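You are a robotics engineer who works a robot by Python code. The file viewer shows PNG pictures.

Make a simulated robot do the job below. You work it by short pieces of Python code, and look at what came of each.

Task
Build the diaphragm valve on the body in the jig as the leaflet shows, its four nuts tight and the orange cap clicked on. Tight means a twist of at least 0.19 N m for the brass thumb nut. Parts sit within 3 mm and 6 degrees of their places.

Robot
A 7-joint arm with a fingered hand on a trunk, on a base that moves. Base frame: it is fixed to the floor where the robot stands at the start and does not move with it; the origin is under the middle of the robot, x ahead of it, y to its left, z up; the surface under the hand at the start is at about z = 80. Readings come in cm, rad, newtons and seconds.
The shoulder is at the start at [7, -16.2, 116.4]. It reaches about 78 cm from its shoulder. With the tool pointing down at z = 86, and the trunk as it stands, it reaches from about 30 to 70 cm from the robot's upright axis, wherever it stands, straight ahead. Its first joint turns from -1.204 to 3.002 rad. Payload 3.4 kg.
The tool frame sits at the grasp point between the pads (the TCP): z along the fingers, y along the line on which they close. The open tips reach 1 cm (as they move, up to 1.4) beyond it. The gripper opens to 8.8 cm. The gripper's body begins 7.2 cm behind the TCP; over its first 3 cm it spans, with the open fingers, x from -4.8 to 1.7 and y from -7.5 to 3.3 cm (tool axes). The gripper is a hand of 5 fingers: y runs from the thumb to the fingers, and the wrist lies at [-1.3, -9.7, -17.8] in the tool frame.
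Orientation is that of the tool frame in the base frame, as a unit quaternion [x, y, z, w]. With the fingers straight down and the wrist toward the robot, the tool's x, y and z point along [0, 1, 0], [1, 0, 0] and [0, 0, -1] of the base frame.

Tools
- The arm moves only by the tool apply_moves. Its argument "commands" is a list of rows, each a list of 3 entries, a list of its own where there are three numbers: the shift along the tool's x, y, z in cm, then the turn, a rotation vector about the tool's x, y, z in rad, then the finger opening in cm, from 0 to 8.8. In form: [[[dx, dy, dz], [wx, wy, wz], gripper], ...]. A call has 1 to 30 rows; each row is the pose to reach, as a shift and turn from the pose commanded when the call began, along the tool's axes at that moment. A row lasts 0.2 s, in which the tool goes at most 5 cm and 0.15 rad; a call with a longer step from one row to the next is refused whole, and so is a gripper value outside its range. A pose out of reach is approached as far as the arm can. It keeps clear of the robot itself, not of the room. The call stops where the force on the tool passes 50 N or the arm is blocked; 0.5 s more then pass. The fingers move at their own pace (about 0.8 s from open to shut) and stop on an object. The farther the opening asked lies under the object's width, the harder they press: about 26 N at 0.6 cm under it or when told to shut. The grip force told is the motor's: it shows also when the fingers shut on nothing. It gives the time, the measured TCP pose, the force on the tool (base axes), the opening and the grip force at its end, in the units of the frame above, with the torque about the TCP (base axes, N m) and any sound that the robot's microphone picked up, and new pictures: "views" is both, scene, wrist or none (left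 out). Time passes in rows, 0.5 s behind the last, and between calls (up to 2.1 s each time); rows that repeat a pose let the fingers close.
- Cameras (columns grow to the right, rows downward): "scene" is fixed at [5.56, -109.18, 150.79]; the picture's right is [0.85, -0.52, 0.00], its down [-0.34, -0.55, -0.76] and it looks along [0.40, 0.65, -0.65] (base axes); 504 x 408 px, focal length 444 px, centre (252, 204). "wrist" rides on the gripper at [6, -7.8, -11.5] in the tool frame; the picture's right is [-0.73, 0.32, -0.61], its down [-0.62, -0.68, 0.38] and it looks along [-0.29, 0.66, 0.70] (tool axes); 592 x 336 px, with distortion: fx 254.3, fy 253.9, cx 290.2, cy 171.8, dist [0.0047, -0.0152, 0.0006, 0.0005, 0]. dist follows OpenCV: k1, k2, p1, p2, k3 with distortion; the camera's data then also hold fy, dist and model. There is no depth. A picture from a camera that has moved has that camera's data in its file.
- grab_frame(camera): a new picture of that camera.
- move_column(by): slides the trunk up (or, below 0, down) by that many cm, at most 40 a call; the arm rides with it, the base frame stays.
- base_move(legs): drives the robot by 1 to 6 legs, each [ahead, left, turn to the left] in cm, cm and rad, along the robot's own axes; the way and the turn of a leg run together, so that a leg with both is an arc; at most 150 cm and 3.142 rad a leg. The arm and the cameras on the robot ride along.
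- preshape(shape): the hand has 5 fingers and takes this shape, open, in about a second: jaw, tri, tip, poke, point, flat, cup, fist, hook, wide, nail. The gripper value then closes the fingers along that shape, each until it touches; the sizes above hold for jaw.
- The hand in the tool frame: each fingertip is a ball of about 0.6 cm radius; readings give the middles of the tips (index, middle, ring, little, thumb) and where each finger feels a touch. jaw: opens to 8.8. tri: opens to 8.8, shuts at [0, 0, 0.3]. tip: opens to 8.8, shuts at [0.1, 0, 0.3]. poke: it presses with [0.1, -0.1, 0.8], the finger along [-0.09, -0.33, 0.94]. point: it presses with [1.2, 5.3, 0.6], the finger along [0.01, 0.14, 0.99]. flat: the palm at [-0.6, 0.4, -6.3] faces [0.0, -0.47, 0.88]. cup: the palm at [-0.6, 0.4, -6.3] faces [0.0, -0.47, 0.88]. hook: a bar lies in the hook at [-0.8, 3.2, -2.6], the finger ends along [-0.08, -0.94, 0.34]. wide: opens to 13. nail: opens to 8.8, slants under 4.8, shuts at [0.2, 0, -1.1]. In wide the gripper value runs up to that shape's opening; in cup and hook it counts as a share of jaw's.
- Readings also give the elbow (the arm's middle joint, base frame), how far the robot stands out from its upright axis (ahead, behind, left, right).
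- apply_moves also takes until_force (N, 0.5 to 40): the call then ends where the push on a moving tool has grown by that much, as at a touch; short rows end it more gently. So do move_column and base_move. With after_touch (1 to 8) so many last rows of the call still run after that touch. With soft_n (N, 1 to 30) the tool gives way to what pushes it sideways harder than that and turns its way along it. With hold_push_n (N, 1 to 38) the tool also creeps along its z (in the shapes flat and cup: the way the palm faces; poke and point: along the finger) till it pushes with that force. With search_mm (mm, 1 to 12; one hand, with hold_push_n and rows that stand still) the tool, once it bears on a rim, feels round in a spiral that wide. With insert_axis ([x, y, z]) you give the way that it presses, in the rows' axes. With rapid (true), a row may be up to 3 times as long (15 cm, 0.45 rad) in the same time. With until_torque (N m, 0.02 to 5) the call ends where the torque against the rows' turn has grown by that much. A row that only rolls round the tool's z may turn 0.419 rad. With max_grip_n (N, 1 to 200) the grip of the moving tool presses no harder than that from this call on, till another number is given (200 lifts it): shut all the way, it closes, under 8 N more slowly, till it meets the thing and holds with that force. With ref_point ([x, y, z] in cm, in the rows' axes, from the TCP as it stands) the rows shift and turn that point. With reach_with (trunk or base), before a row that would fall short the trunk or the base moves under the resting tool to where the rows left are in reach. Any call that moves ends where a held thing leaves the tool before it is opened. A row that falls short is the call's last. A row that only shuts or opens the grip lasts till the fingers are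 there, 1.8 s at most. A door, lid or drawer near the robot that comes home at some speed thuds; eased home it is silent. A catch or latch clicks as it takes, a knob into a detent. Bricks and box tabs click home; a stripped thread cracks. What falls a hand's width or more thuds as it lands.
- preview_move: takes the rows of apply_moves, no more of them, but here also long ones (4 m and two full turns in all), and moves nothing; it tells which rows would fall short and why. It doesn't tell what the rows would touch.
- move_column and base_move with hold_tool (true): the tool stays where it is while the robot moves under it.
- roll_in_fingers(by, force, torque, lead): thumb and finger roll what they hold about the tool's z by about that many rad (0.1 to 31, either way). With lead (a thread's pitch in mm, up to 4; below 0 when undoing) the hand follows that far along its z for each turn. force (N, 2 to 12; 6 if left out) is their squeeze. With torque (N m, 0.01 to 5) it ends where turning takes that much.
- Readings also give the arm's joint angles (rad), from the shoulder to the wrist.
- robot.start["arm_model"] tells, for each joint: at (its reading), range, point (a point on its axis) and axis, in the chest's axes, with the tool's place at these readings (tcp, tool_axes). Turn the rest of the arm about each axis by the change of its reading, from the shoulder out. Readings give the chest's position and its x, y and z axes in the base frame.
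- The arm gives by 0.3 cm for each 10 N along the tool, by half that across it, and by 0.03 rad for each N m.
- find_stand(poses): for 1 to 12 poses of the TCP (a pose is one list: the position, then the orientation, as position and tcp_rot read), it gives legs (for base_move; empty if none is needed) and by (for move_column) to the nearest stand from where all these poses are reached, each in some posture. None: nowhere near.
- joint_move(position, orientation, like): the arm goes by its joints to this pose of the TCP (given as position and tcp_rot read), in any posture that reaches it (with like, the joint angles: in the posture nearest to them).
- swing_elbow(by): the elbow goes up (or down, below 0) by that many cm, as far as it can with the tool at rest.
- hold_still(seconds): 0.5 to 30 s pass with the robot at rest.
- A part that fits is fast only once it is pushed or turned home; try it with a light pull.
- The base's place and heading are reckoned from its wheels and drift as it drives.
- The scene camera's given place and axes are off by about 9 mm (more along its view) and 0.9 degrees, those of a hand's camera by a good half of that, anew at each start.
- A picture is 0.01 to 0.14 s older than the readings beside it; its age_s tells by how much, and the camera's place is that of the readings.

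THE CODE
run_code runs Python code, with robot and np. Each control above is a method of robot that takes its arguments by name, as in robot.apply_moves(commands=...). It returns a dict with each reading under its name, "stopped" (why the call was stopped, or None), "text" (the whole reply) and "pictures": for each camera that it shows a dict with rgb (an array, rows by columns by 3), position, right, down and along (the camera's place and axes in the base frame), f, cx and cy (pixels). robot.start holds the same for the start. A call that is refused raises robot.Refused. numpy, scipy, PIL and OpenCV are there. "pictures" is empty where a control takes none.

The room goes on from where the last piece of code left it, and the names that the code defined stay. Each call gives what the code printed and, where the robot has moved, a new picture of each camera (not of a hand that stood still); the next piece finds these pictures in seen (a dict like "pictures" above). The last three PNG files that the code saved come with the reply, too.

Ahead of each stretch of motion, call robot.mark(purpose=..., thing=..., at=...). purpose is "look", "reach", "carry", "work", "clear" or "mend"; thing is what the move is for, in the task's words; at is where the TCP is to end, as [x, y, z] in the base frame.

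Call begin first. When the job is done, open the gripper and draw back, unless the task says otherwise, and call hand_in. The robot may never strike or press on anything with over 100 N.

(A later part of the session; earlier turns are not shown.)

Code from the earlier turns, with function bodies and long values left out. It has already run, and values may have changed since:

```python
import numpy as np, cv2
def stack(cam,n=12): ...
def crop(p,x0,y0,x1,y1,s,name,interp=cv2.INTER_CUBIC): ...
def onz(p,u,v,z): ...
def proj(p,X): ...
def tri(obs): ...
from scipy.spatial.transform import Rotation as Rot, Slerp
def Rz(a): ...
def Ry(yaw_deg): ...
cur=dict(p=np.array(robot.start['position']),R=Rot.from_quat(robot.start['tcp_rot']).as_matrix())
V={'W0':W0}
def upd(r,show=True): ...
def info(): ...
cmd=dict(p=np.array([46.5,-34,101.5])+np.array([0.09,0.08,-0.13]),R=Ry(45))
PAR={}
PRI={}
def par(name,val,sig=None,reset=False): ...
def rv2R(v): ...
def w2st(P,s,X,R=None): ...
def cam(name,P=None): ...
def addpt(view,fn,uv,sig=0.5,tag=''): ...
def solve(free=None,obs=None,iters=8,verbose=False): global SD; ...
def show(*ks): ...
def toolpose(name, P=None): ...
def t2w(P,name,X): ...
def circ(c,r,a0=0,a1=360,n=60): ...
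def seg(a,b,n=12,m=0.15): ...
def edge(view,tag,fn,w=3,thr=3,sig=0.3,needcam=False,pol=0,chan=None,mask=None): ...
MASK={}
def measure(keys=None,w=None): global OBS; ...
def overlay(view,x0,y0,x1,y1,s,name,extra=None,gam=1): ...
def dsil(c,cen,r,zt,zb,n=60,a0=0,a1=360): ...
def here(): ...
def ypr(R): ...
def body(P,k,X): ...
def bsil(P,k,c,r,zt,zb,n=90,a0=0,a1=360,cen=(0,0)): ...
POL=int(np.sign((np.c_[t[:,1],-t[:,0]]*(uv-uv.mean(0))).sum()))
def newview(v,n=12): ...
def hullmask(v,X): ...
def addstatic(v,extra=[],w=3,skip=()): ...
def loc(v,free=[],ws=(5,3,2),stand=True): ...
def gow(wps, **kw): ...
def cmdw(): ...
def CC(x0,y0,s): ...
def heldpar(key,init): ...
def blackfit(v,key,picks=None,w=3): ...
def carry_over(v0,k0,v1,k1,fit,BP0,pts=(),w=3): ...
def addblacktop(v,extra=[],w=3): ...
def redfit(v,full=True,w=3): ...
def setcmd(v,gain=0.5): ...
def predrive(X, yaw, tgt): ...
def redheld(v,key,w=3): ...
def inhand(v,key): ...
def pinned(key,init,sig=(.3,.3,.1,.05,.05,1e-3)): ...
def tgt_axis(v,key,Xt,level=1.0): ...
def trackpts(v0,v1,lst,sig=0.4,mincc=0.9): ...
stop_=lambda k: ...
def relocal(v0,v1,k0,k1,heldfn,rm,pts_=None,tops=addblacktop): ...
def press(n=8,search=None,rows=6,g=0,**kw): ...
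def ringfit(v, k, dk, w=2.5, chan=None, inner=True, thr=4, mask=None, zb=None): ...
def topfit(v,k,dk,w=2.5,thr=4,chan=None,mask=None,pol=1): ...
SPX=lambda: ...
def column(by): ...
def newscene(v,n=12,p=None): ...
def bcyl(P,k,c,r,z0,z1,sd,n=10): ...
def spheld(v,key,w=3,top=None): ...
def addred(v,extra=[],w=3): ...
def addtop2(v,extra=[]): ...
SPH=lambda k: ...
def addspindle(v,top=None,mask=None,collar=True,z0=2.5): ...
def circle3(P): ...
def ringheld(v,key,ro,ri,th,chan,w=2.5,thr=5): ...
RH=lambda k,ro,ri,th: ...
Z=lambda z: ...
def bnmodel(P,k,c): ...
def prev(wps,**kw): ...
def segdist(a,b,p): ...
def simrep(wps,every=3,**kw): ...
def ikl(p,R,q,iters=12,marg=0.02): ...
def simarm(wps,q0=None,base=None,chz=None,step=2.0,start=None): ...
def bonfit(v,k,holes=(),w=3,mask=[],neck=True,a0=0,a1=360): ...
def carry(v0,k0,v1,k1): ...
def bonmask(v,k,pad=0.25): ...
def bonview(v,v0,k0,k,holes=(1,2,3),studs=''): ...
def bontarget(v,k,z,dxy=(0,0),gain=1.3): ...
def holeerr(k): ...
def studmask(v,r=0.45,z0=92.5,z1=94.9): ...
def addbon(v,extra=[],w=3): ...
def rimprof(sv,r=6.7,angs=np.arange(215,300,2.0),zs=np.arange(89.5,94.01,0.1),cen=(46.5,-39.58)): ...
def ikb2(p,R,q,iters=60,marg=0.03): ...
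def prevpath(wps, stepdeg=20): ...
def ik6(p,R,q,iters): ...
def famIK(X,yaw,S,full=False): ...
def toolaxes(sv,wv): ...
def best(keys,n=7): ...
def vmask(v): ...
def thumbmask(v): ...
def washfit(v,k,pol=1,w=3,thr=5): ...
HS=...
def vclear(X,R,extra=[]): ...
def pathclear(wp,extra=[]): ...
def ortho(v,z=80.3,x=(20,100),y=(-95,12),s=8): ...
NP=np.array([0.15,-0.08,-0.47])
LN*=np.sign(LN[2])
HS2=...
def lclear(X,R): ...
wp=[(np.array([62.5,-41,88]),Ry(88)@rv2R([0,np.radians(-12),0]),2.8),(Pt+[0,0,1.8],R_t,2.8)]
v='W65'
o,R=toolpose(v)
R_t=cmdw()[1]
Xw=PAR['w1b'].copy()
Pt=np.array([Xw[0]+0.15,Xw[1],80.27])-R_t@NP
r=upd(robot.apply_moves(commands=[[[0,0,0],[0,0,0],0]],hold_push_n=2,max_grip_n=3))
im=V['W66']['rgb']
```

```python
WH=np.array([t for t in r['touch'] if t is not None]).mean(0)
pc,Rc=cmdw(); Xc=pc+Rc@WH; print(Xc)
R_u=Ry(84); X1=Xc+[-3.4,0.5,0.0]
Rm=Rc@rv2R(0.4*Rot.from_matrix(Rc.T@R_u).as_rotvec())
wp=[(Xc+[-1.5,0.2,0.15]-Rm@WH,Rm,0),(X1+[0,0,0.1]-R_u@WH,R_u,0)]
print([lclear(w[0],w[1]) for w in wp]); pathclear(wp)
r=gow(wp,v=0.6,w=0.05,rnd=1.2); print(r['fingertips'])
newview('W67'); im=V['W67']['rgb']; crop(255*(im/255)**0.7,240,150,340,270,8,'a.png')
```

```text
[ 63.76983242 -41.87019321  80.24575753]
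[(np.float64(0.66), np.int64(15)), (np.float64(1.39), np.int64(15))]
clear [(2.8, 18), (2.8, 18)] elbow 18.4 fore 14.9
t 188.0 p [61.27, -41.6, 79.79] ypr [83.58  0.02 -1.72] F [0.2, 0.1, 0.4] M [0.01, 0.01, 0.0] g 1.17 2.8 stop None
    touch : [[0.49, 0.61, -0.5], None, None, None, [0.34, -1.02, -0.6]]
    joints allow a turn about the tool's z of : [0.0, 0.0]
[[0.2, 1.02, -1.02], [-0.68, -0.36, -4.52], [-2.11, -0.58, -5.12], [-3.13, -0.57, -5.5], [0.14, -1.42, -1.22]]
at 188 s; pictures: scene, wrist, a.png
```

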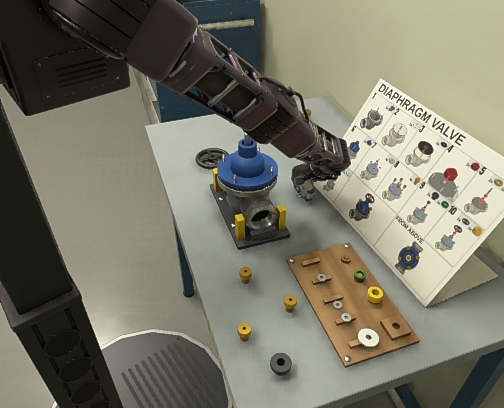

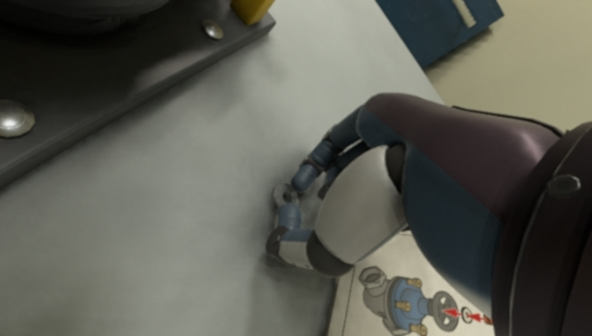

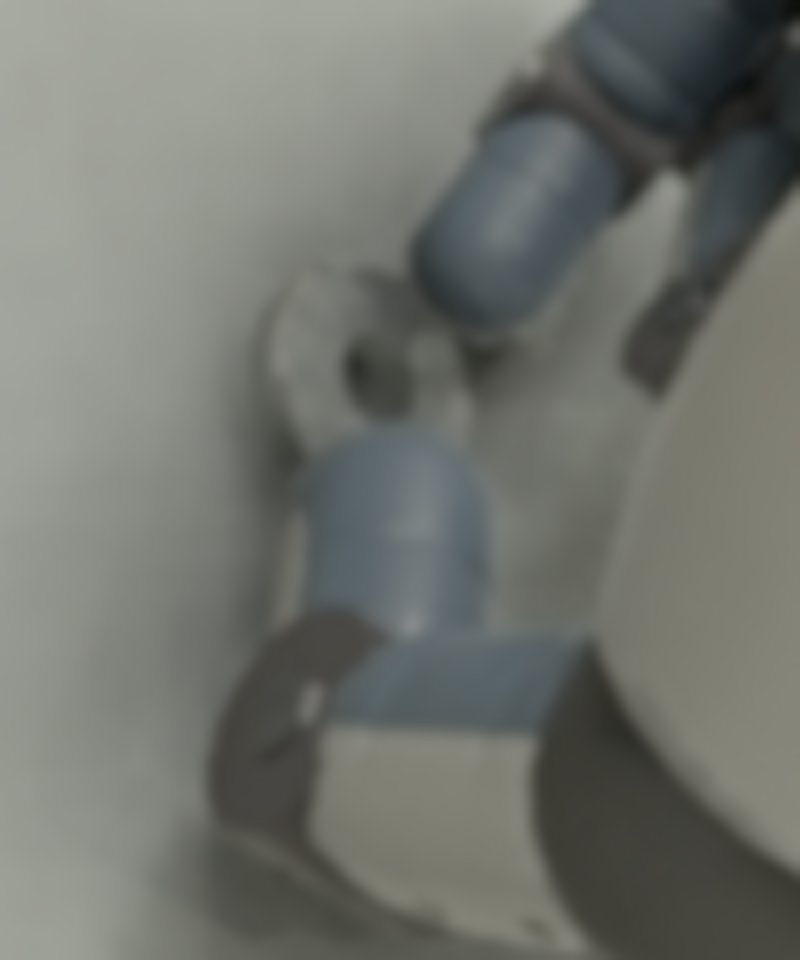

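```python
def washheld(v,key,w=2.0,thr=3,mask=None,pol=0):
    edge(v,'hw_o',lambda P,c:bsil(P,key,c,P['wad'][0],0,-0.14,n=48),needcam=True,w=w,thr=thr,mask=mask,pol=pol)
    edge(v,'hw_i',lambda P:body(P,key,circ([0,0,0],P['wad'][1],n=24)),w=w,thr=thr,pol=POL,mask=mask)
def tipmask(v,ri=9.5,rt=12.5):
    p=V[v]; c=cam(v); t=proj(c,t2w(PAR,v,p['tips'])); a=np.linspace(0,2*np.pi,16,endpoint=False)
    def hull(pts_,r): return cv2.convexHull(np.concatenate([np.array(q)+rr*np.c_[np.cos(a),np.sin(a)] for q,rr in zip(pts_,r)]).astype(np.float32))[:,0]
    return [hull([t[0],t[0]+(20,-26)],[ri,ri+3]),hull([t[4],t[4]+(-3,25)],[rt,rt+2])]
for v,uv in (('W66',(396,367)),('W67',(378,372))):
    MASK[v]=tipmask(v); o,R=toolpose(v); X=onz(cam(v),*CC(240,150,8)(*uv),80.45); k='h'+v[1:]
    par(k,[*X,0,0,0],[1,1,.15,.1,.1,.01],reset=True); washheld(v,k)
    for w in (2.5,2,1.5): measure(lambda q:q[0]==v,w=w); solve(free=[k])
    show(k); print(inhand(v,k),o)
    overlay(v,260,170,320,230,14,'a.png' if v=='W66' else 'b.png',gam=0.7,extra=[body(PAR,k,circ([0,0,0],0.88,0,359))])
```

```text
fit: n 54 median|r| 0.173
fit: n 50 median|r| 0.125
fit: n 52 median|r| 0.134
h66 [ 64.046 -41.701  80.269  -0.051  -0.024  -0.   ] +- [0.082 0.067 0.08  0.016 0.013 0.01 ]
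(array([ 0.18,  0.17, -0.52]), array([-2.92, -1.36])) [ 64.32651425 -41.9140422   79.82071791]
fit: n 51 median|r| 0.109
fit: n 52 median|r| 0.126
fit: n 51 median|r| 0.126
h67 [ 60.554 -41.222  80.415  -0.069   0.013  -0.   ] +- [0.047 0.06  0.081 0.016 0.013 0.01 ]
(array([ 0.4 ,  0.03, -0.55]), array([-3.98,  0.77])) [ 60.9591613  -41.30326391  79.87389925]
at 188 s; pictures: a.png, b.png
```

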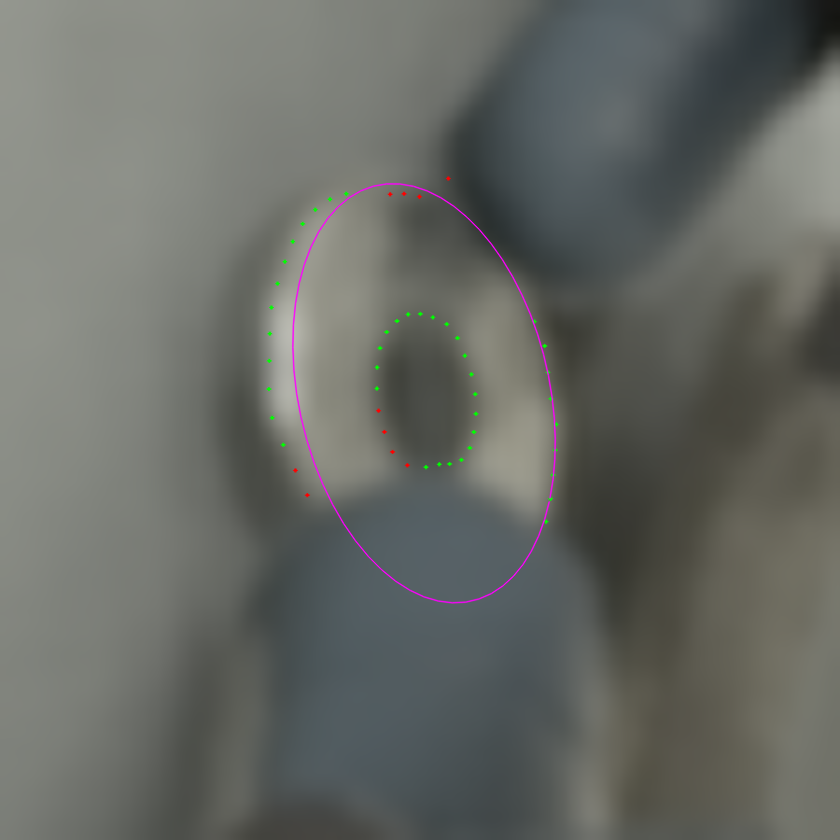

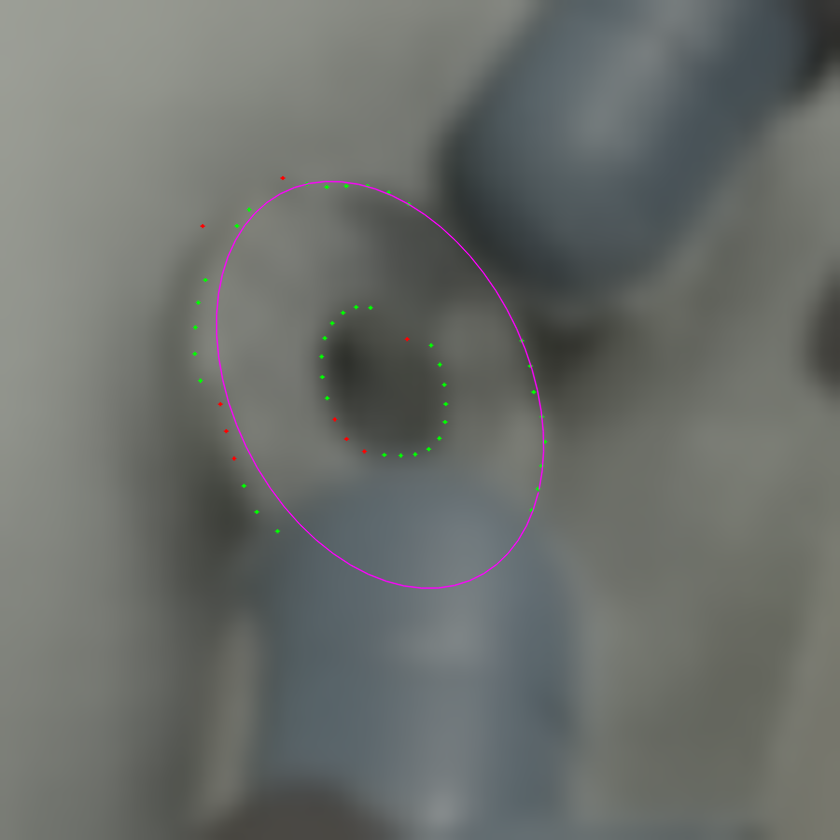

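```python
r=upd(robot.apply_moves(commands=[[[0,0,0],[0,0,0],2.4]],max_grip_n=5)); cur['g']=2.4
pc,Rc=cmdw(); R_u=Ry(84)
r=gow([(pc+Rc@np.array([0.25,0,0]),R_u,2.4)],v=0.2,rnd=1.0,check=False)
r=upd(robot.apply_moves(commands=[[[0,0,0],[0,0,0],2.4]]*5,hold_push_n=4)); print(r['fingertips']); cmd['p']=cur['p'].copy()
newview('W68'); v='W68'; MASK[v]=tipmask(v); k='h68'
par(k,PAR['h67'],[1,1,.15,.02,.02,.01],reset=True); PRI[k][0][3:]=0; washheld(v,k)
for w in (3.5,2,1.5): measure(lambda q:q[0]==v,w=w); solve(free=[k])
show(k); print(inhand(v,k)); overlay(v,255,160,325,240,12,'a.png',gam=0.7)
```

```text
t 189.4 p [61.28, -41.61, 79.81] ypr [83.57  0.13 -1.73] F [0.8, -0.8, -0.2] M [0.01, -0.03, -0.05] g 2.44 0.1 stop None
    mean force : [0.04, -0.18, -0.15]
    joints allow a turn about the tool's z of : [0.0, 0.0]
t 190.1 p [61.13, -41.48, 79.75] ypr [83.69  0.14 -1.62] F [-0.7, 0.3, 0.2] M [-0.04, -0.04, -0.01] g 2.44 0.0 stop None
    joints allow a turn about the tool's z of : [0.349, 0.0]
t 191.2 p [60.91, -41.38, 79.56] ypr [83.69 -0.09 -1.6 ] F [1.1, 0.3, 2.9] M [0.07, 0.02, -0.01] g 2.52 0.1 stop None
    mean force : [0.44, 0.26, 1.33]
    touch : [[0.51, 1.57, -0.47], None, None, None, None]
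    out of reach, approached as far as the arm can : row 3 (row 3: the arm is stretched; short by 0.0 cm and 0.0 rad)
    joints allow a turn about the tool's z of : [0.0, 0.0]
[[0.15, 1.77, -1.13], [-0.71, -0.32, -4.01], [-2.12, -0.67, -4.55], [-3.09, -0.73, -5.22], [0.09, -1.92, -1.24]]
fit: n 72 median|r| 0.197
fit: n 68 median|r| 0.163
fit: n 68 median|r| 0.163
h68 [ 60.489 -41.388  80.476  -0.014   0.031  -0.   ] +- [0.034 0.041 0.055 0.01  0.01  0.01 ]
(array([ 0.1 , -0.09, -0.9 ]), array([-0.8 ,  1.75]))
at 191 s; pictures: scene, wrist, a.png
```

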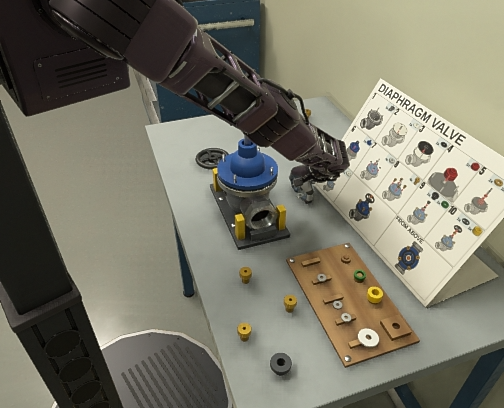

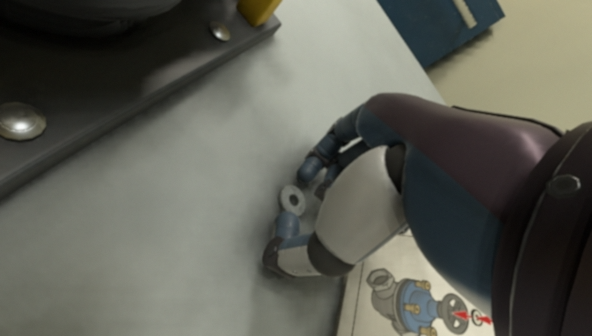

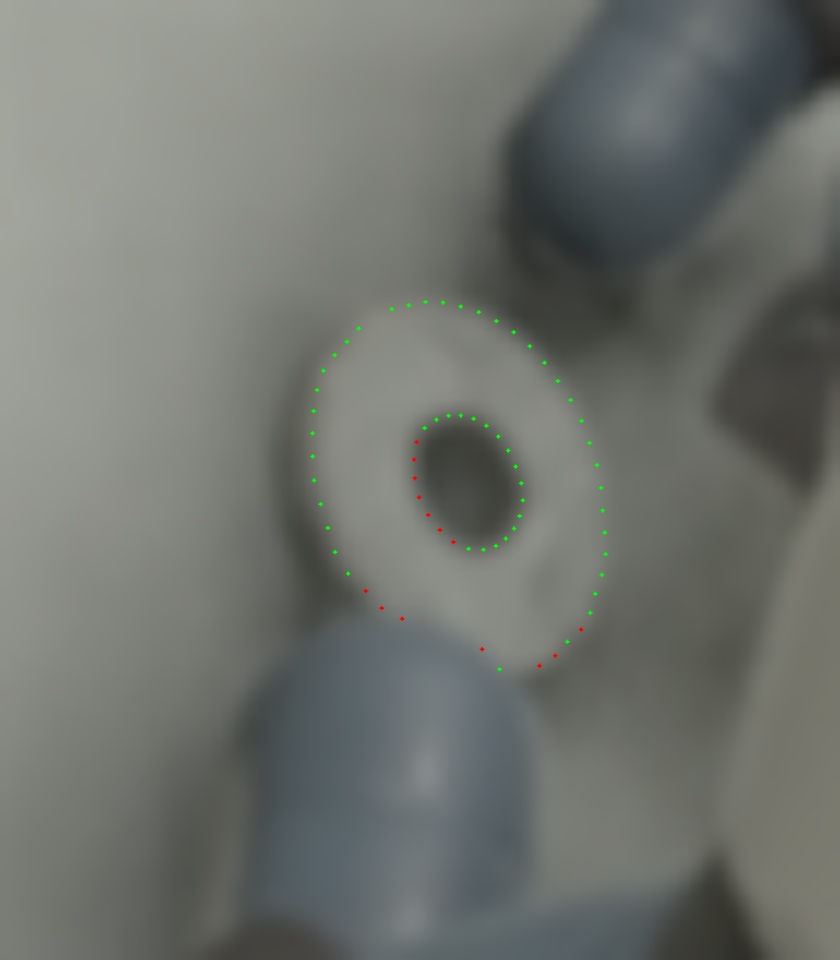

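```python
r=upd(robot.move_column(by=-4.0,hold_tool=True)); print(r['chest position'],r['joint angles'],r.get('touch'))
cmd['p'],cmd['R']=here()
NPr=np.array([0.17,-0.08,-0.5])
pc,Rc=cmdw(); R_u=Ry(84)@rv2R([np.radians(-4),0,0])
newview('W69'); v='W69'; MASK[v]=tipmask(v); k='h69'
par(k,PAR['h68'],[1,1,.03,.01,.01,.01],reset=True); PRI[k][0][3:]=0; washheld(v,k)
for w in (3.5,2,1.5): measure(lambda q:q[0]==v,w=w); solve(free=[k])
show(k); print(inhand(v,k),ypr(Rc)); overlay(v,255,160,325,240,12,'a.png',gam=0.7)
```

```text
t 194.1 p [60.92, -41.57, 79.66] ypr [83.69 -0.22 -1.83] F [-0.8, -0.9, 4.1] M [0.08, 0.0, 0.02] g 2.46 0.1 stop None
    touch : [[0.47, 1.55, -0.43], None, None, None, None]
[10.06, -42.41, 131.87] [0.792, 0.314, -1.297, 0.798, 1.723, -0.717, -1.306] [[0.47, 1.55, -0.43], None, None, None, None]
fit: n 60 median|r| 0.28
fit: n 69 median|r| 0.224
fit: n 69 median|r| 0.233
h69 [ 60.614 -41.254  80.475  -0.003   0.015  -0.   ] +- [0.017 0.021 0.027 0.008 0.007 0.01 ]
(array([ 0.07,  0.09, -0.69]), array([-0.14,  0.84])) [83.59 -0.19 -1.68]
at 194 s; pictures: scene, wrist, a.png
```

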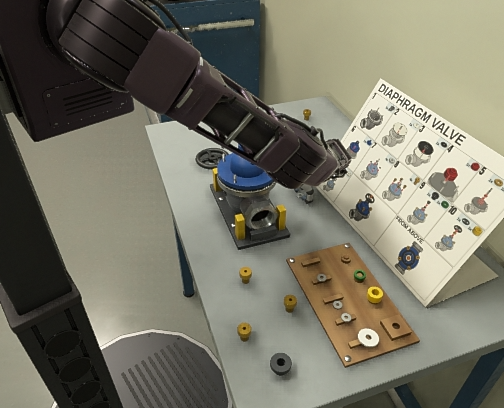

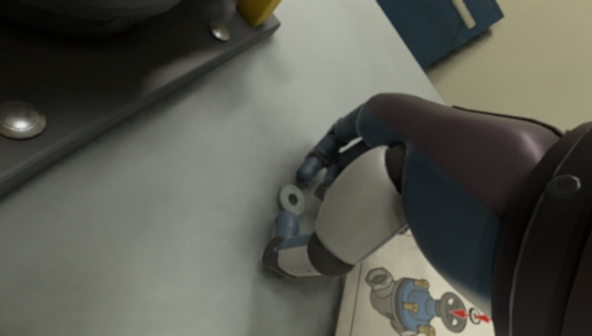

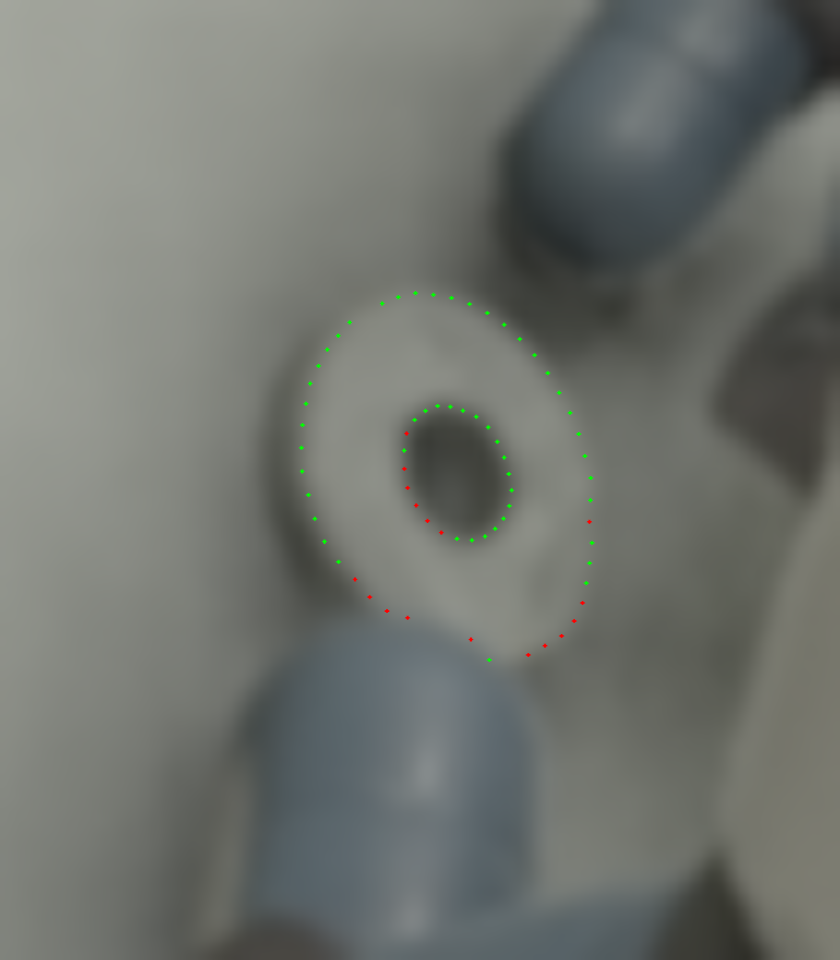

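```python
rv=Rot.from_matrix(Rc.T@R_u).as_rotvec(); print(np.degrees(rv))
rows=[[[0,0.05*s,0],[float(x) for x in rv*s],2.4] for s in (0.34,0.67,1,1,1,1)]
r=upd(robot.apply_moves(commands=rows,hold_push_n=6,ref_point=[0.17,0,-0.5])); print(r['fingertips'])
r=upd(robot.apply_moves(commands=[[[0,0,0],[0,0,0],0]],hold_push_n=6,max_grip_n=8)); cur['g']=0; print(r['fingertips'])
cmd['p']=cur['p'].copy(); cmd['R']=w2st(PAR,cur['stand'],pc,R_u)[1]
newview('W70'); im=V['W70']['rgb']; crop(255*(im/255)**0.7,255,160,325,240,12,'a.png')
```

```text
[-3.81747278  1.6909815  -0.35078529]
t 195.8 p [61.08, -41.46, 79.52] ypr [83.92 -3.8  -0.14] F [-0.6, -1.1, 8.5] M [-0.18, 0.06, 0.0] g 2.56 0.1 stop None
    mean force : [-0.93, -1.53, 7.36]
    touch : [None, None, None, None, [0.0, -1.98, -0.6]]
    joints allow a turn about the tool's z of : [0.349, -0.175]
[[0.18, 1.87, -0.96], [-0.71, -0.32, -4.01], [-2.12, -0.67, -4.55], [-3.09, -0.73, -5.22], [0.13, -1.96, -1.22]]
t 196.7 p [61.19, -41.46, 79.54] ypr [84.04 -3.8  -0.15] F [0.4, -1.5, 3.3] M [-0.01, 0.0, 0.0] g 1.37 4.6 stop None
    touch : [[0.3, 0.67, -0.81], None, None, None, [0.09, -1.17, -0.75]]
    joints allow a turn about the tool's z of : [0.349, -0.175]
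[[0.34, 1.07, -1.14], [-0.72, -0.26, -4.07], [-2.08, -0.63, -4.71], [-3.1, -0.63, -5.3], [0.23, -1.47, -1.22]]
at 197 s; pictures: scene, wrist, a.png
```

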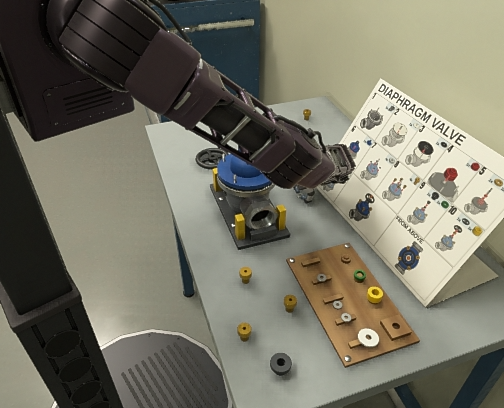

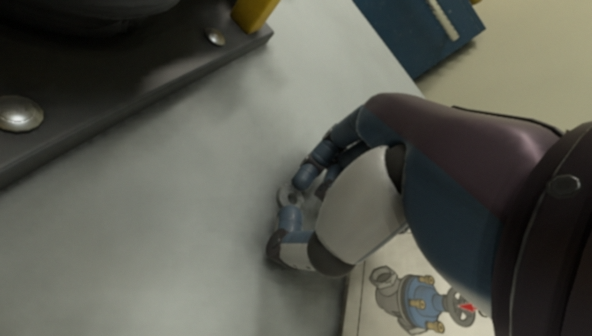

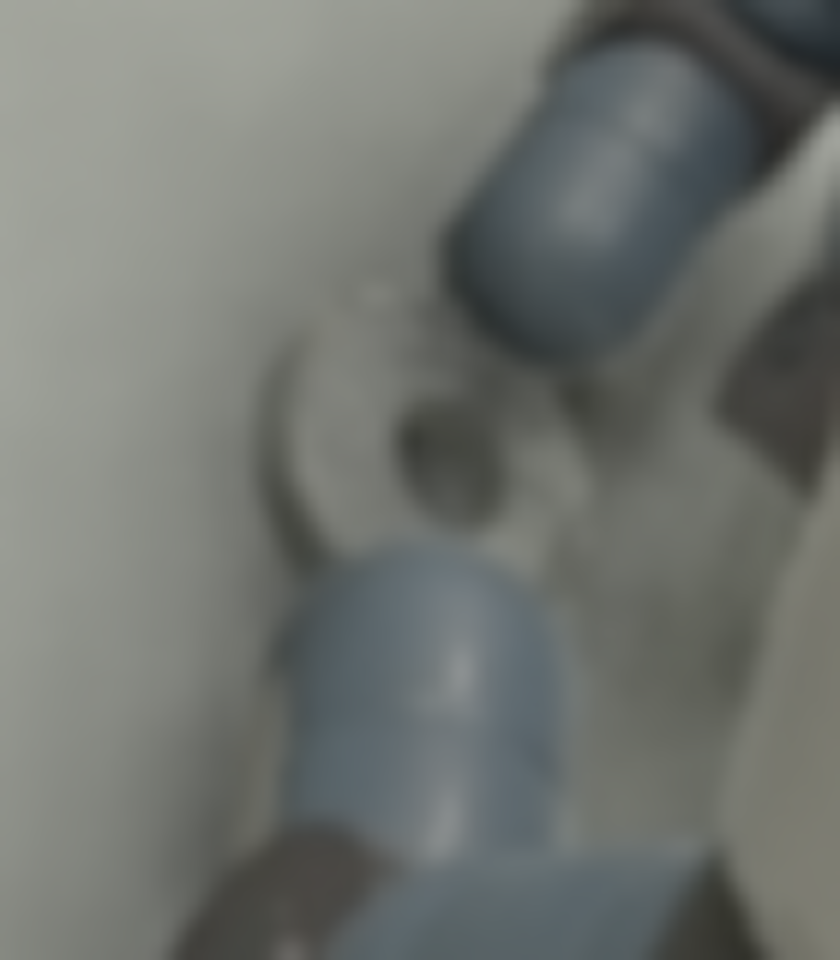

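```python
pc,Rc=cmdw()
r=gow([(pc+[0,0,0.8],Rc,0)],v=0.4,rnd=1.0,max_grip_n=2); print(r['fingertips'])
newview('W71')
r=upd(robot.hold_still(seconds=2.0)); print(r['fingertips'])
newview('W72')
im=np.concatenate([V[k]['rgb'][170:230,265:315] for k in ('W70','W71','W72')],1); crop(255*(im/255)**0.7,0,0,150,60,8,'a.png')
```

```text
t 197.8 p [61.08, -41.37, 80.07] ypr [83.92 -3.9  -0.02] F [0.4, -0.3, -0.2] M [0.0, -0.02, -0.01] g 1.21 2.6 stop None
    touch : [[0.16, 0.69, -0.62], None, None, None, [0.12, -0.99, -0.63]]
    joints allow a turn about the tool's z of : [0.349, -0.175]
[[0.21, 1.09, -0.99], [-0.7, -0.3, -4.5], [-2.07, -0.48, -5.1], [-3.12, -0.58, -5.58], [0.2, -1.41, -1.25]]
t 199.8 p [61.08, -41.37, 80.06] ypr [83.92 -3.9  -0.02] F [-0.6, 0.2, 0.2] M [-0.02, 0.0, -0.02] g 1.16 2.1 stop None
    mean force : [0.29, 0.09, -0.15]
    touch : [[0.02, 0.64, -0.51], None, None, None, [-0.01, -1.02, -0.62]]
[[0.21, 1.09, -0.99], [-0.67, -0.29, -4.37], [-2.15, -0.53, -5.05], [-2.96, -0.55, -5.57], [0.2, -1.41, -1.25]]
at 200 s; pictures: scene, wrist, a.png
```

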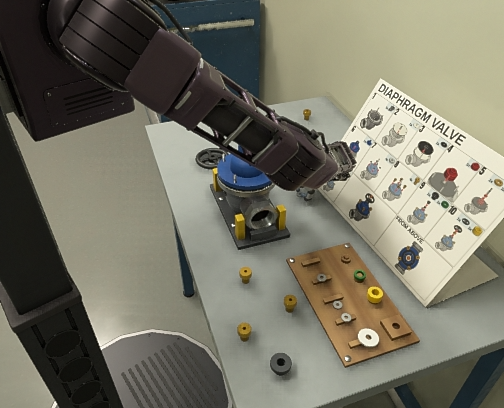

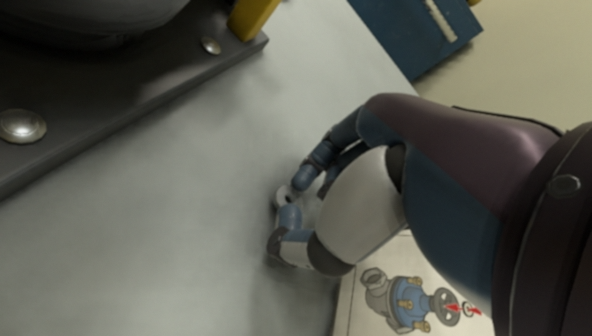

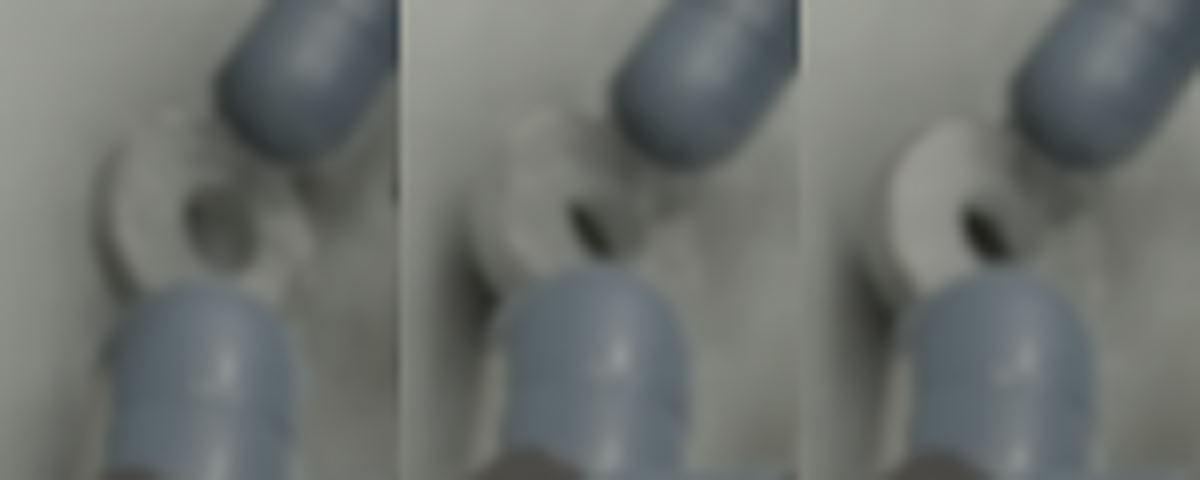

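```python
pw=stack('wrist',60); im=pw['rgb'][172:228,266:316].astype(float)
lo,hi=np.percentile(im,8),np.percentile(im,99.5); crop(np.clip((im-lo)/(hi-lo),0,1)*255,0,0,50,56,17,'a.png',interp=cv2.INTER_LANCZOS4)
v='W72'; MASK[v]=tipmask(v); o,R=toolpose(v); k='h72'
X=o+R@np.array([0.02,-0.19,-0.85]); par(k,[*X,0,0,0],[.3,.3,.2,.2,.2,.01],reset=True); washheld(v,k,thr=2)
for w in (3,2,1.5): measure(lambda q:q[0]==v,w=w); solve(free=[k])
show(k); print(inhand(v,k)); overlay(v,266,172,316,228,17,'b.png',gam=0.7,extra=[body(PAR,k,circ([0,0,0],0.88,0,359))])
```

```text
fit: n 20 median|r| 0.578
fit: n 21 median|r| 0.217
fit: n 21 median|r| 0.094
h72 [ 60.324 -41.525  80.953  -0.044  -0.072   0.   ] +- [0.071 0.104 0.119 0.03  0.029 0.01 ]
(array([ 0.25, -0.12, -0.79]), array([-2.52, -4.14]))
at 200 s; pictures: a.png, b.png
```

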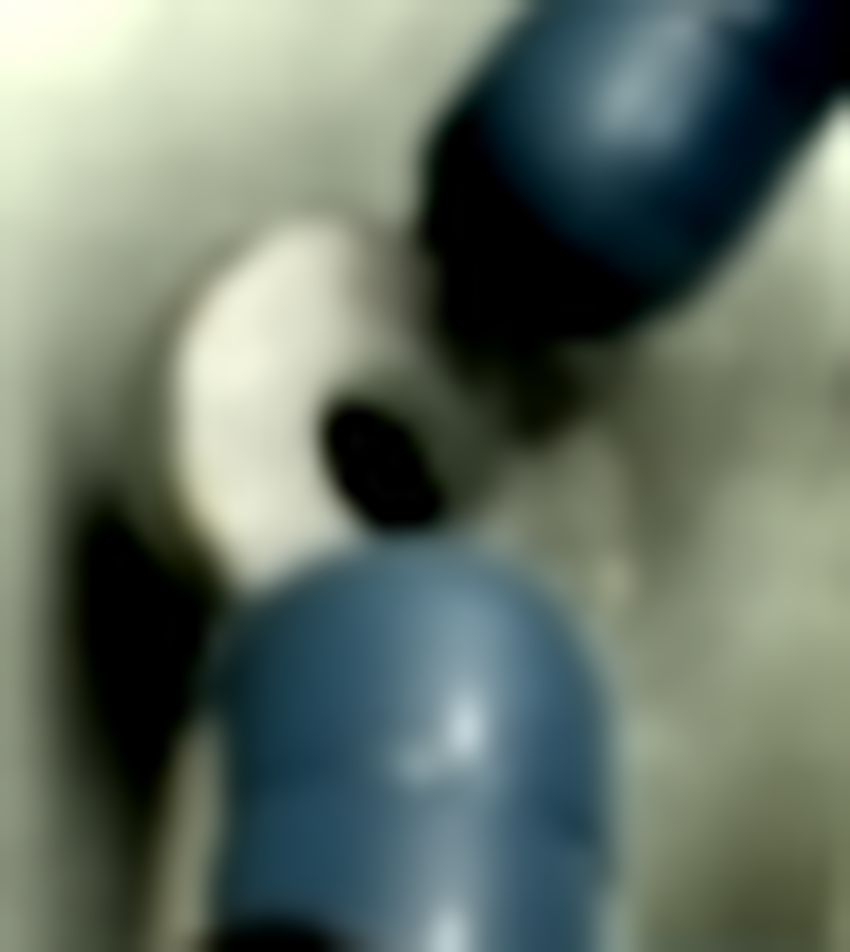

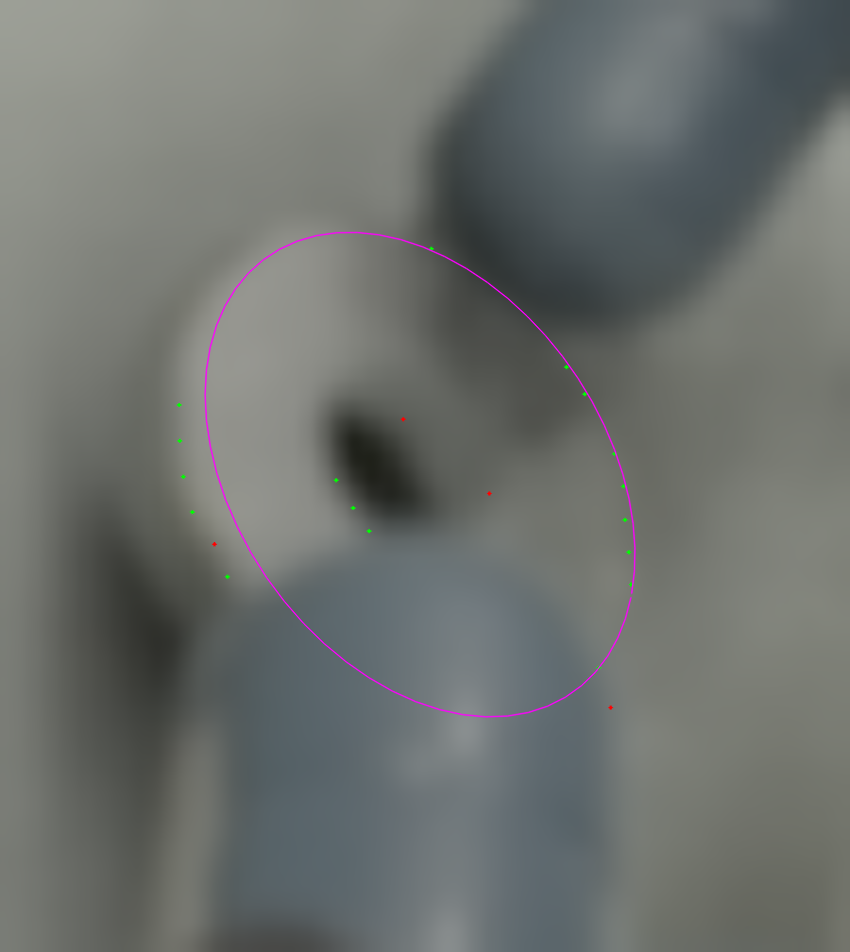

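```python
WH=np.array([0.22,-0.16,0]); R_r=Ry(87)@rv2R([np.radians(-1.5),0,0])
RIB1=np.array([50.05,-61.70,0]); Pr=RIB1+[0,0,82.0]-Ry(87)@WH+[-0.15,0,0]
wp=[(np.array([59.3,-44.5,80.9]),cmdw()[1],0),(np.array([54.8,-52.5,82.2]),R_r,0),(Pr+[0,0,0.1],R_r,0)]
pathclear(wp)
robot.mark(purpose='mend',thing='washer',at=[float(x) for x in Pr-[0,0,0.6]])
r=gow(wp,v=2.4,rnd=2.0); print(r['fingertips'])
newview('W73'); v='W73'; MASK[v]=tipmask(v); im=V[v]['rgb']
RIBS={1:[[50.79,-61.45],[50.66,-62.23],[46.91,-61.52],[47.03,-60.7]],2:[[49.78,-66.39],[49.63,-67.21],[45.86,-66.41],[45.99,-65.63]],3:[[48.76,-71.16],[48.65,-71.97],[44.83,-71.19],[44.97,-70.44]],4:[[47.74,-75.92],[47.65,-76.75],[43.81,-75.92],[43.94,-75.2]]}
def ribpoly(k,z=81.98): return np.c_[np.array(RIBS[k]+RIBS[k][:1]),np.full(5,z)]
overlay(v,170,130,340,300,6,'a.png',gam=0.7,extra=[ribpoly(1),ribpoly(2),circ(PAR['w2'],0.88,0,359)])
```

```text
clear [(3.6, 18), (4.2, 9), (4.9, 8)] elbow 25.7 fore 19.7
t 202.4 p [50.2, -61.6, 82.09] ypr [86.79 -1.49  0.16] F [-0.2, 0.2, -0.1] M [-0.01, -0.01, -0.01] g 1.16 1.5 stop None
    touch : [[0.04, 0.79, -0.55], None, None, None, [0.01, -1.0, -0.45]]
    joints allow a turn about the tool's z of : [0.349, -2.618]
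[[0.21, 1.09, -0.99], [-0.67, -0.29, -4.37], [-2.15, -0.53, -5.05], [-2.96, -0.55, -5.57], [0.2, -1.41, -1.25]]
at 202 s; pictures: scene, wrist, a.png
```

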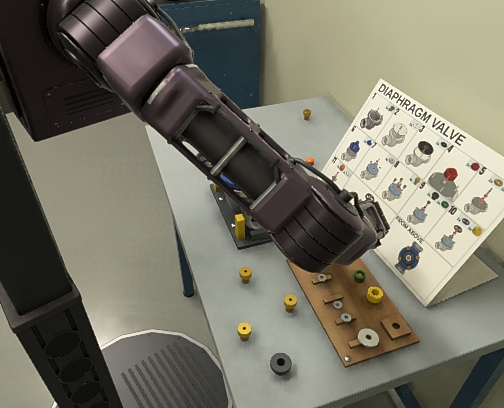

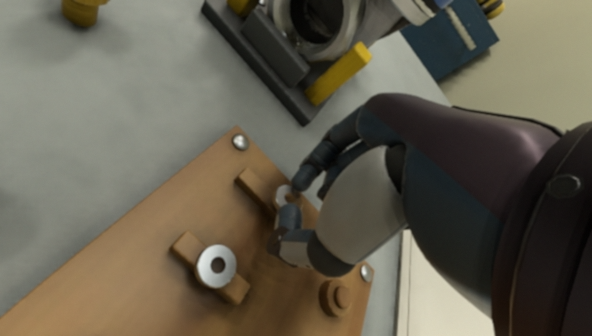

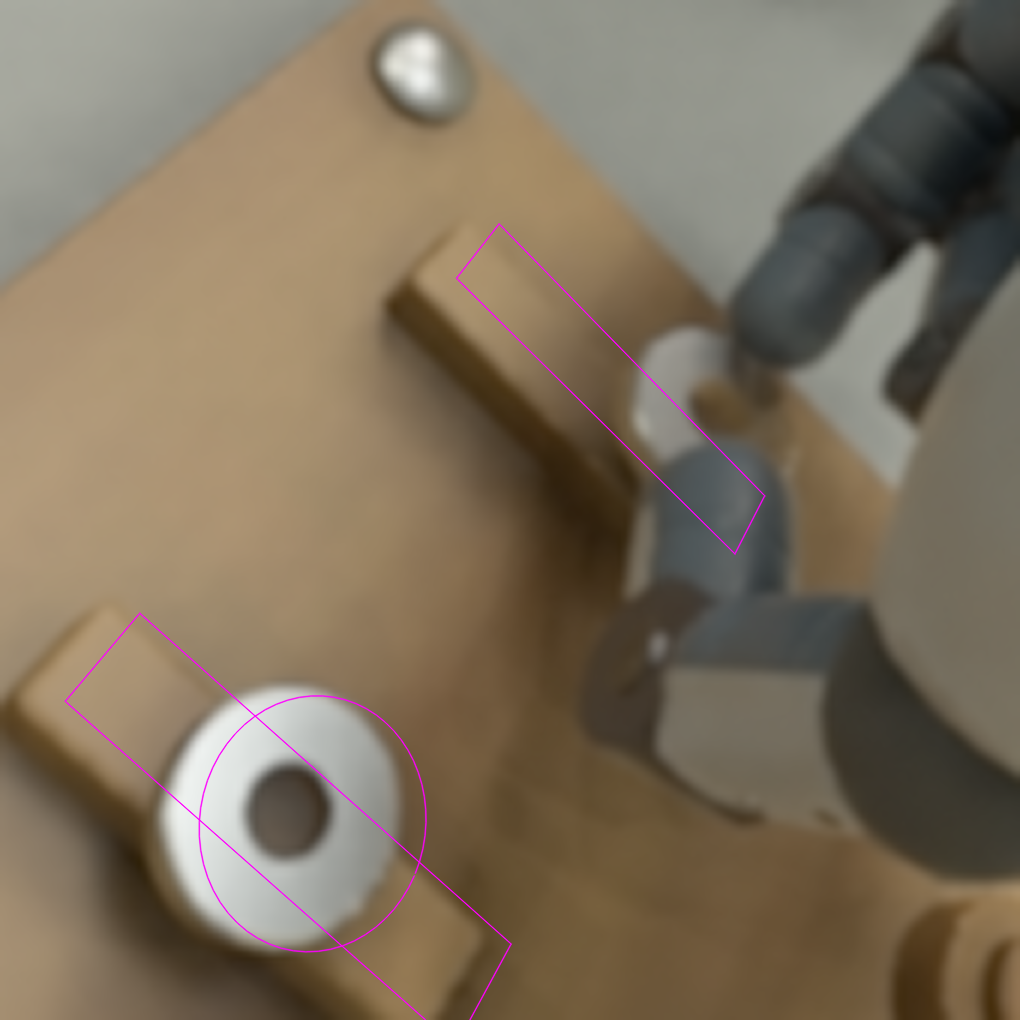

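```python
v='W73'; PAR['v_W73'][:]=[0.25,0,0,0,0,0]; PRI['v_W73']=(np.array([0.2,0,0,0,0,0.]),np.array([.15,.15,.07,.002,.002,.002]))
washfit(v,'w2'); addstatic(v,vmask(v)); loc(v,[],stand=False,ws=(4,3,2))
o,R=toolpose(v); k='h73'; X=o+R@np.array([0.22,-0.16,-0.75]); par(k,[*X,0,0,0],[.3,.3,.12,.15,.15,.01],reset=True)
edge(v,'hw_o',lambda P,c:bsil(P,'h73',c,P['wad'][0],0,-0.2,n=48),needcam=True,w=2,thr=4,chan=[-1,0,1],pol=-POL)
edge(v,'hw_i',lambda P:body(P,'h73',circ([0,0,0],P['wad'][1],n=24)),w=2,thr=3,chan=[-1,0,1],pol=POL)
for w in (3,2,1.5): measure(lambda q:q[0]==v and q[1].startswith('hw'),w=w); solve(free=[k])
show(k); print(inhand(v,k),o)
overlay(v,225,150,325,250,10,'a.png',gam=0.7,extra=[ribpoly(1),body(PAR,k,circ([0,0,0],0.88,0,359)),circ([*PAR[k][:2],81.98],0.1,0,359)])
```

```text
fit: n 100 median|r| 0.249
fit: n 100 median|r| 0.214
fit: n 97 median|r| 0.2
v_W73 [ 0.3316 -0.0056  0.056   0.0034  0.0103  0.0013] +- [0.009 0.01  0.028 0.001 0.001 0.   ]
fit: n 39 median|r| 0.181
fit: n 46 median|r| 0.181
fit: n 48 median|r| 0.188
h73 [ 49.72  -61.571  82.894  -0.102  -0.018  -0.   ] +- [0.039 0.062 0.077 0.017 0.015 0.01 ]
(array([ 0.36, -0.14, -0.86]), array([-5.82, -1.01])) [ 50.07723282 -61.42494264  82.03928519]
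at 202 s; pictures: a.png
```

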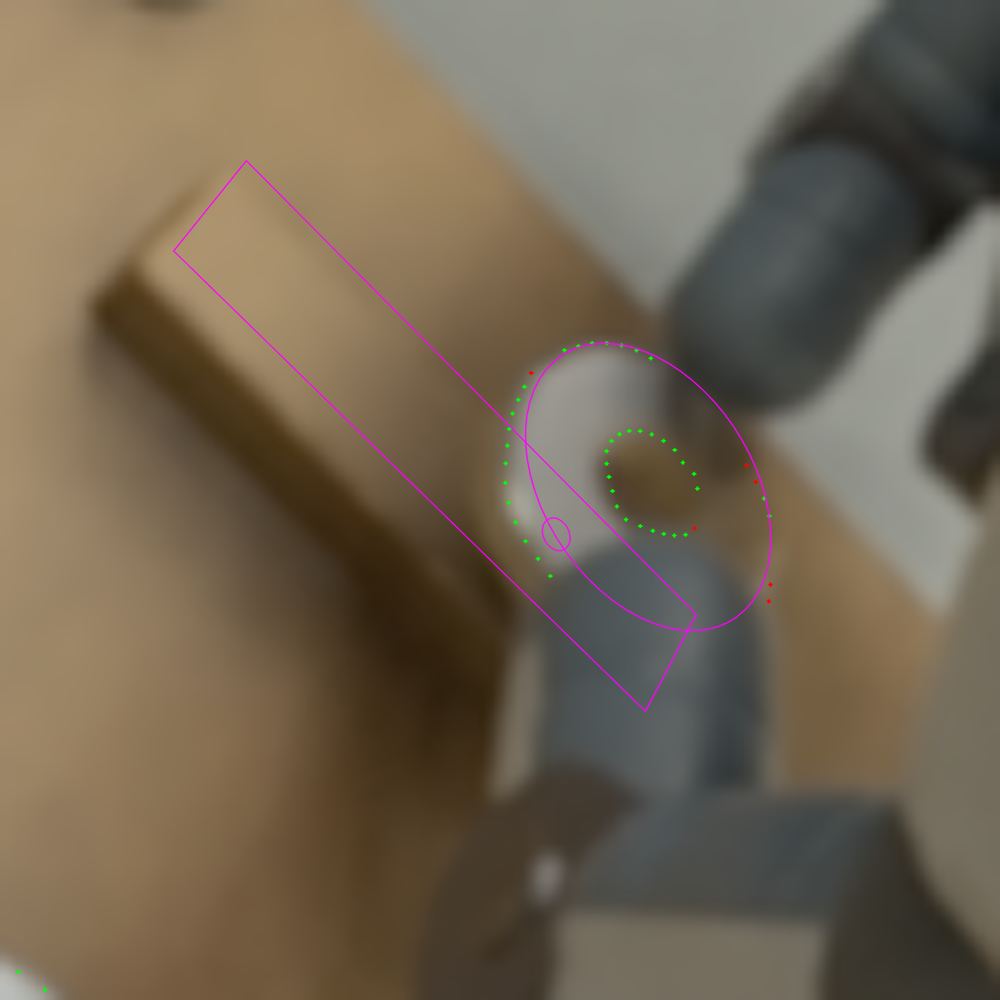

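```python
def ribfn(k,i):
    def f(P):
        x,y,a=P['rib%d'%k]; L,W,z=P['ribd']; d=np.array([np.cos(a),np.sin(a),0]); n=np.array([-d[1],d[0],0]); c0=np.array([x,y,z])
        cs=[c0+d*L/2+n*W/2,c0+d*L/2-n*W/2,c0-d*L/2-n*W/2,c0-d*L/2+n*W/2]; return cs[i]
    return f
for k in RIBS: par('rib%d'%k,[*np.mean(RIBS[k],0),np.radians(-11.5)],[.5,.5,.03],reset=True)
par('ribd',[3.9,0.8,82.0],[.3,.2,.4],reset=True)
def rp(v,k,C,pts):
    for i,p in pts.items(): addpt(v,ribfn(k,i),C(*p),0.6,'rib')
rp('W43',1,CC(0,60,2.5),{0:(405,470),1:(427,499),2:(236,641),3:(206,605)})
rp('W60',1,CC(180,120,5),{0:(343,293),1:(322,352),2:(42,192),3:(80,138)})
rp('W60',2,CC(150,180,6),{0:(423,425),1:(383,522)})
rp('W61',1,CC(170,130,5.5),{0:(630,205),1:(592,262)})
rp('W61',2,CC(170,130,5.5),{0:(382,556),1:(328,642),3:(22,240)})
rp('W73',1,CC(225,150,10),{2:(138,262),3:(222,175)})
rp('W73',2,CC(170,130,6),{2:(18,700),3:(105,603),0:(487,932)})
C=CC(60,30,3)
rp('W33',2,C,{0:(135,628),1:(162,641),2:(62,767),3:(32,755)}); rp('W33',3,C,{0:(283,705),1:(307,715),2:(228,842),3:(203,832)}); rp('W33',4,C,{0:(413,772),1:(435,780),2:(372,906),3:(351,898)})
solve(free=['rib1','rib2','rib3','rib4','ribd','v_W73']); show('rib1','rib2','rib3','rib4','ribd','v_W73')
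def ribpoly(k): return np.array([ribfn(k,i)(PAR) for i in (0,1,2,3,0)])
def ribco(k,X):
    x,y,a=PAR['rib%d'%k]; return (Rz(-a)@(np.array(X)-[x,y,PAR['ribd'][2]])).round(2)
v='W73'; measure(lambda q:q[0]==v and q[1].startswith('hw'),w=2); solve(free=['h73']); print(ribco(1,PAR['h73'][:3]),ribco(2,PAR['w2']),ribco(4,PAR['w4']),ribco(3,PAR['w3']),inhand(v,'h73'))
overlay(v,170,130,340,300,6,'a.png',gam=0.7,extra=[ribpoly(1),ribpoly(2)])
```

```text
fit: n 209 median|r| 0.221
rib1 [ 48.861 -61.499  -0.195] +- [0.012 0.015 0.006]
rib2 [ 47.841 -66.378  -0.193] +- [0.012 0.013 0.005]
rib3 [ 46.821 -71.236  -0.196] +- [0.026 0.029 0.013]
rib4 [ 45.794 -76.04   -0.197] +- [0.028 0.035 0.015]
ribd [ 3.901  0.866 81.738] +- [0.015 0.014 0.028]
v_W73 [ 0.3314 -0.0053  0.0522  0.0035  0.0102  0.0012] +- [0.009 0.009 0.02  0.001 0.001 0.   ]
fit: n 47 median|r| 0.181
[0.86 0.11 1.13] [-0.02  0.03  0.44] [ 0.04 -0.11  0.46] [ 0.22 -1.48 -0.31] (array([ 0.35, -0.13, -0.84]), array([-5.64, -0.9 ]))
at 202 s; pictures: a.png
```

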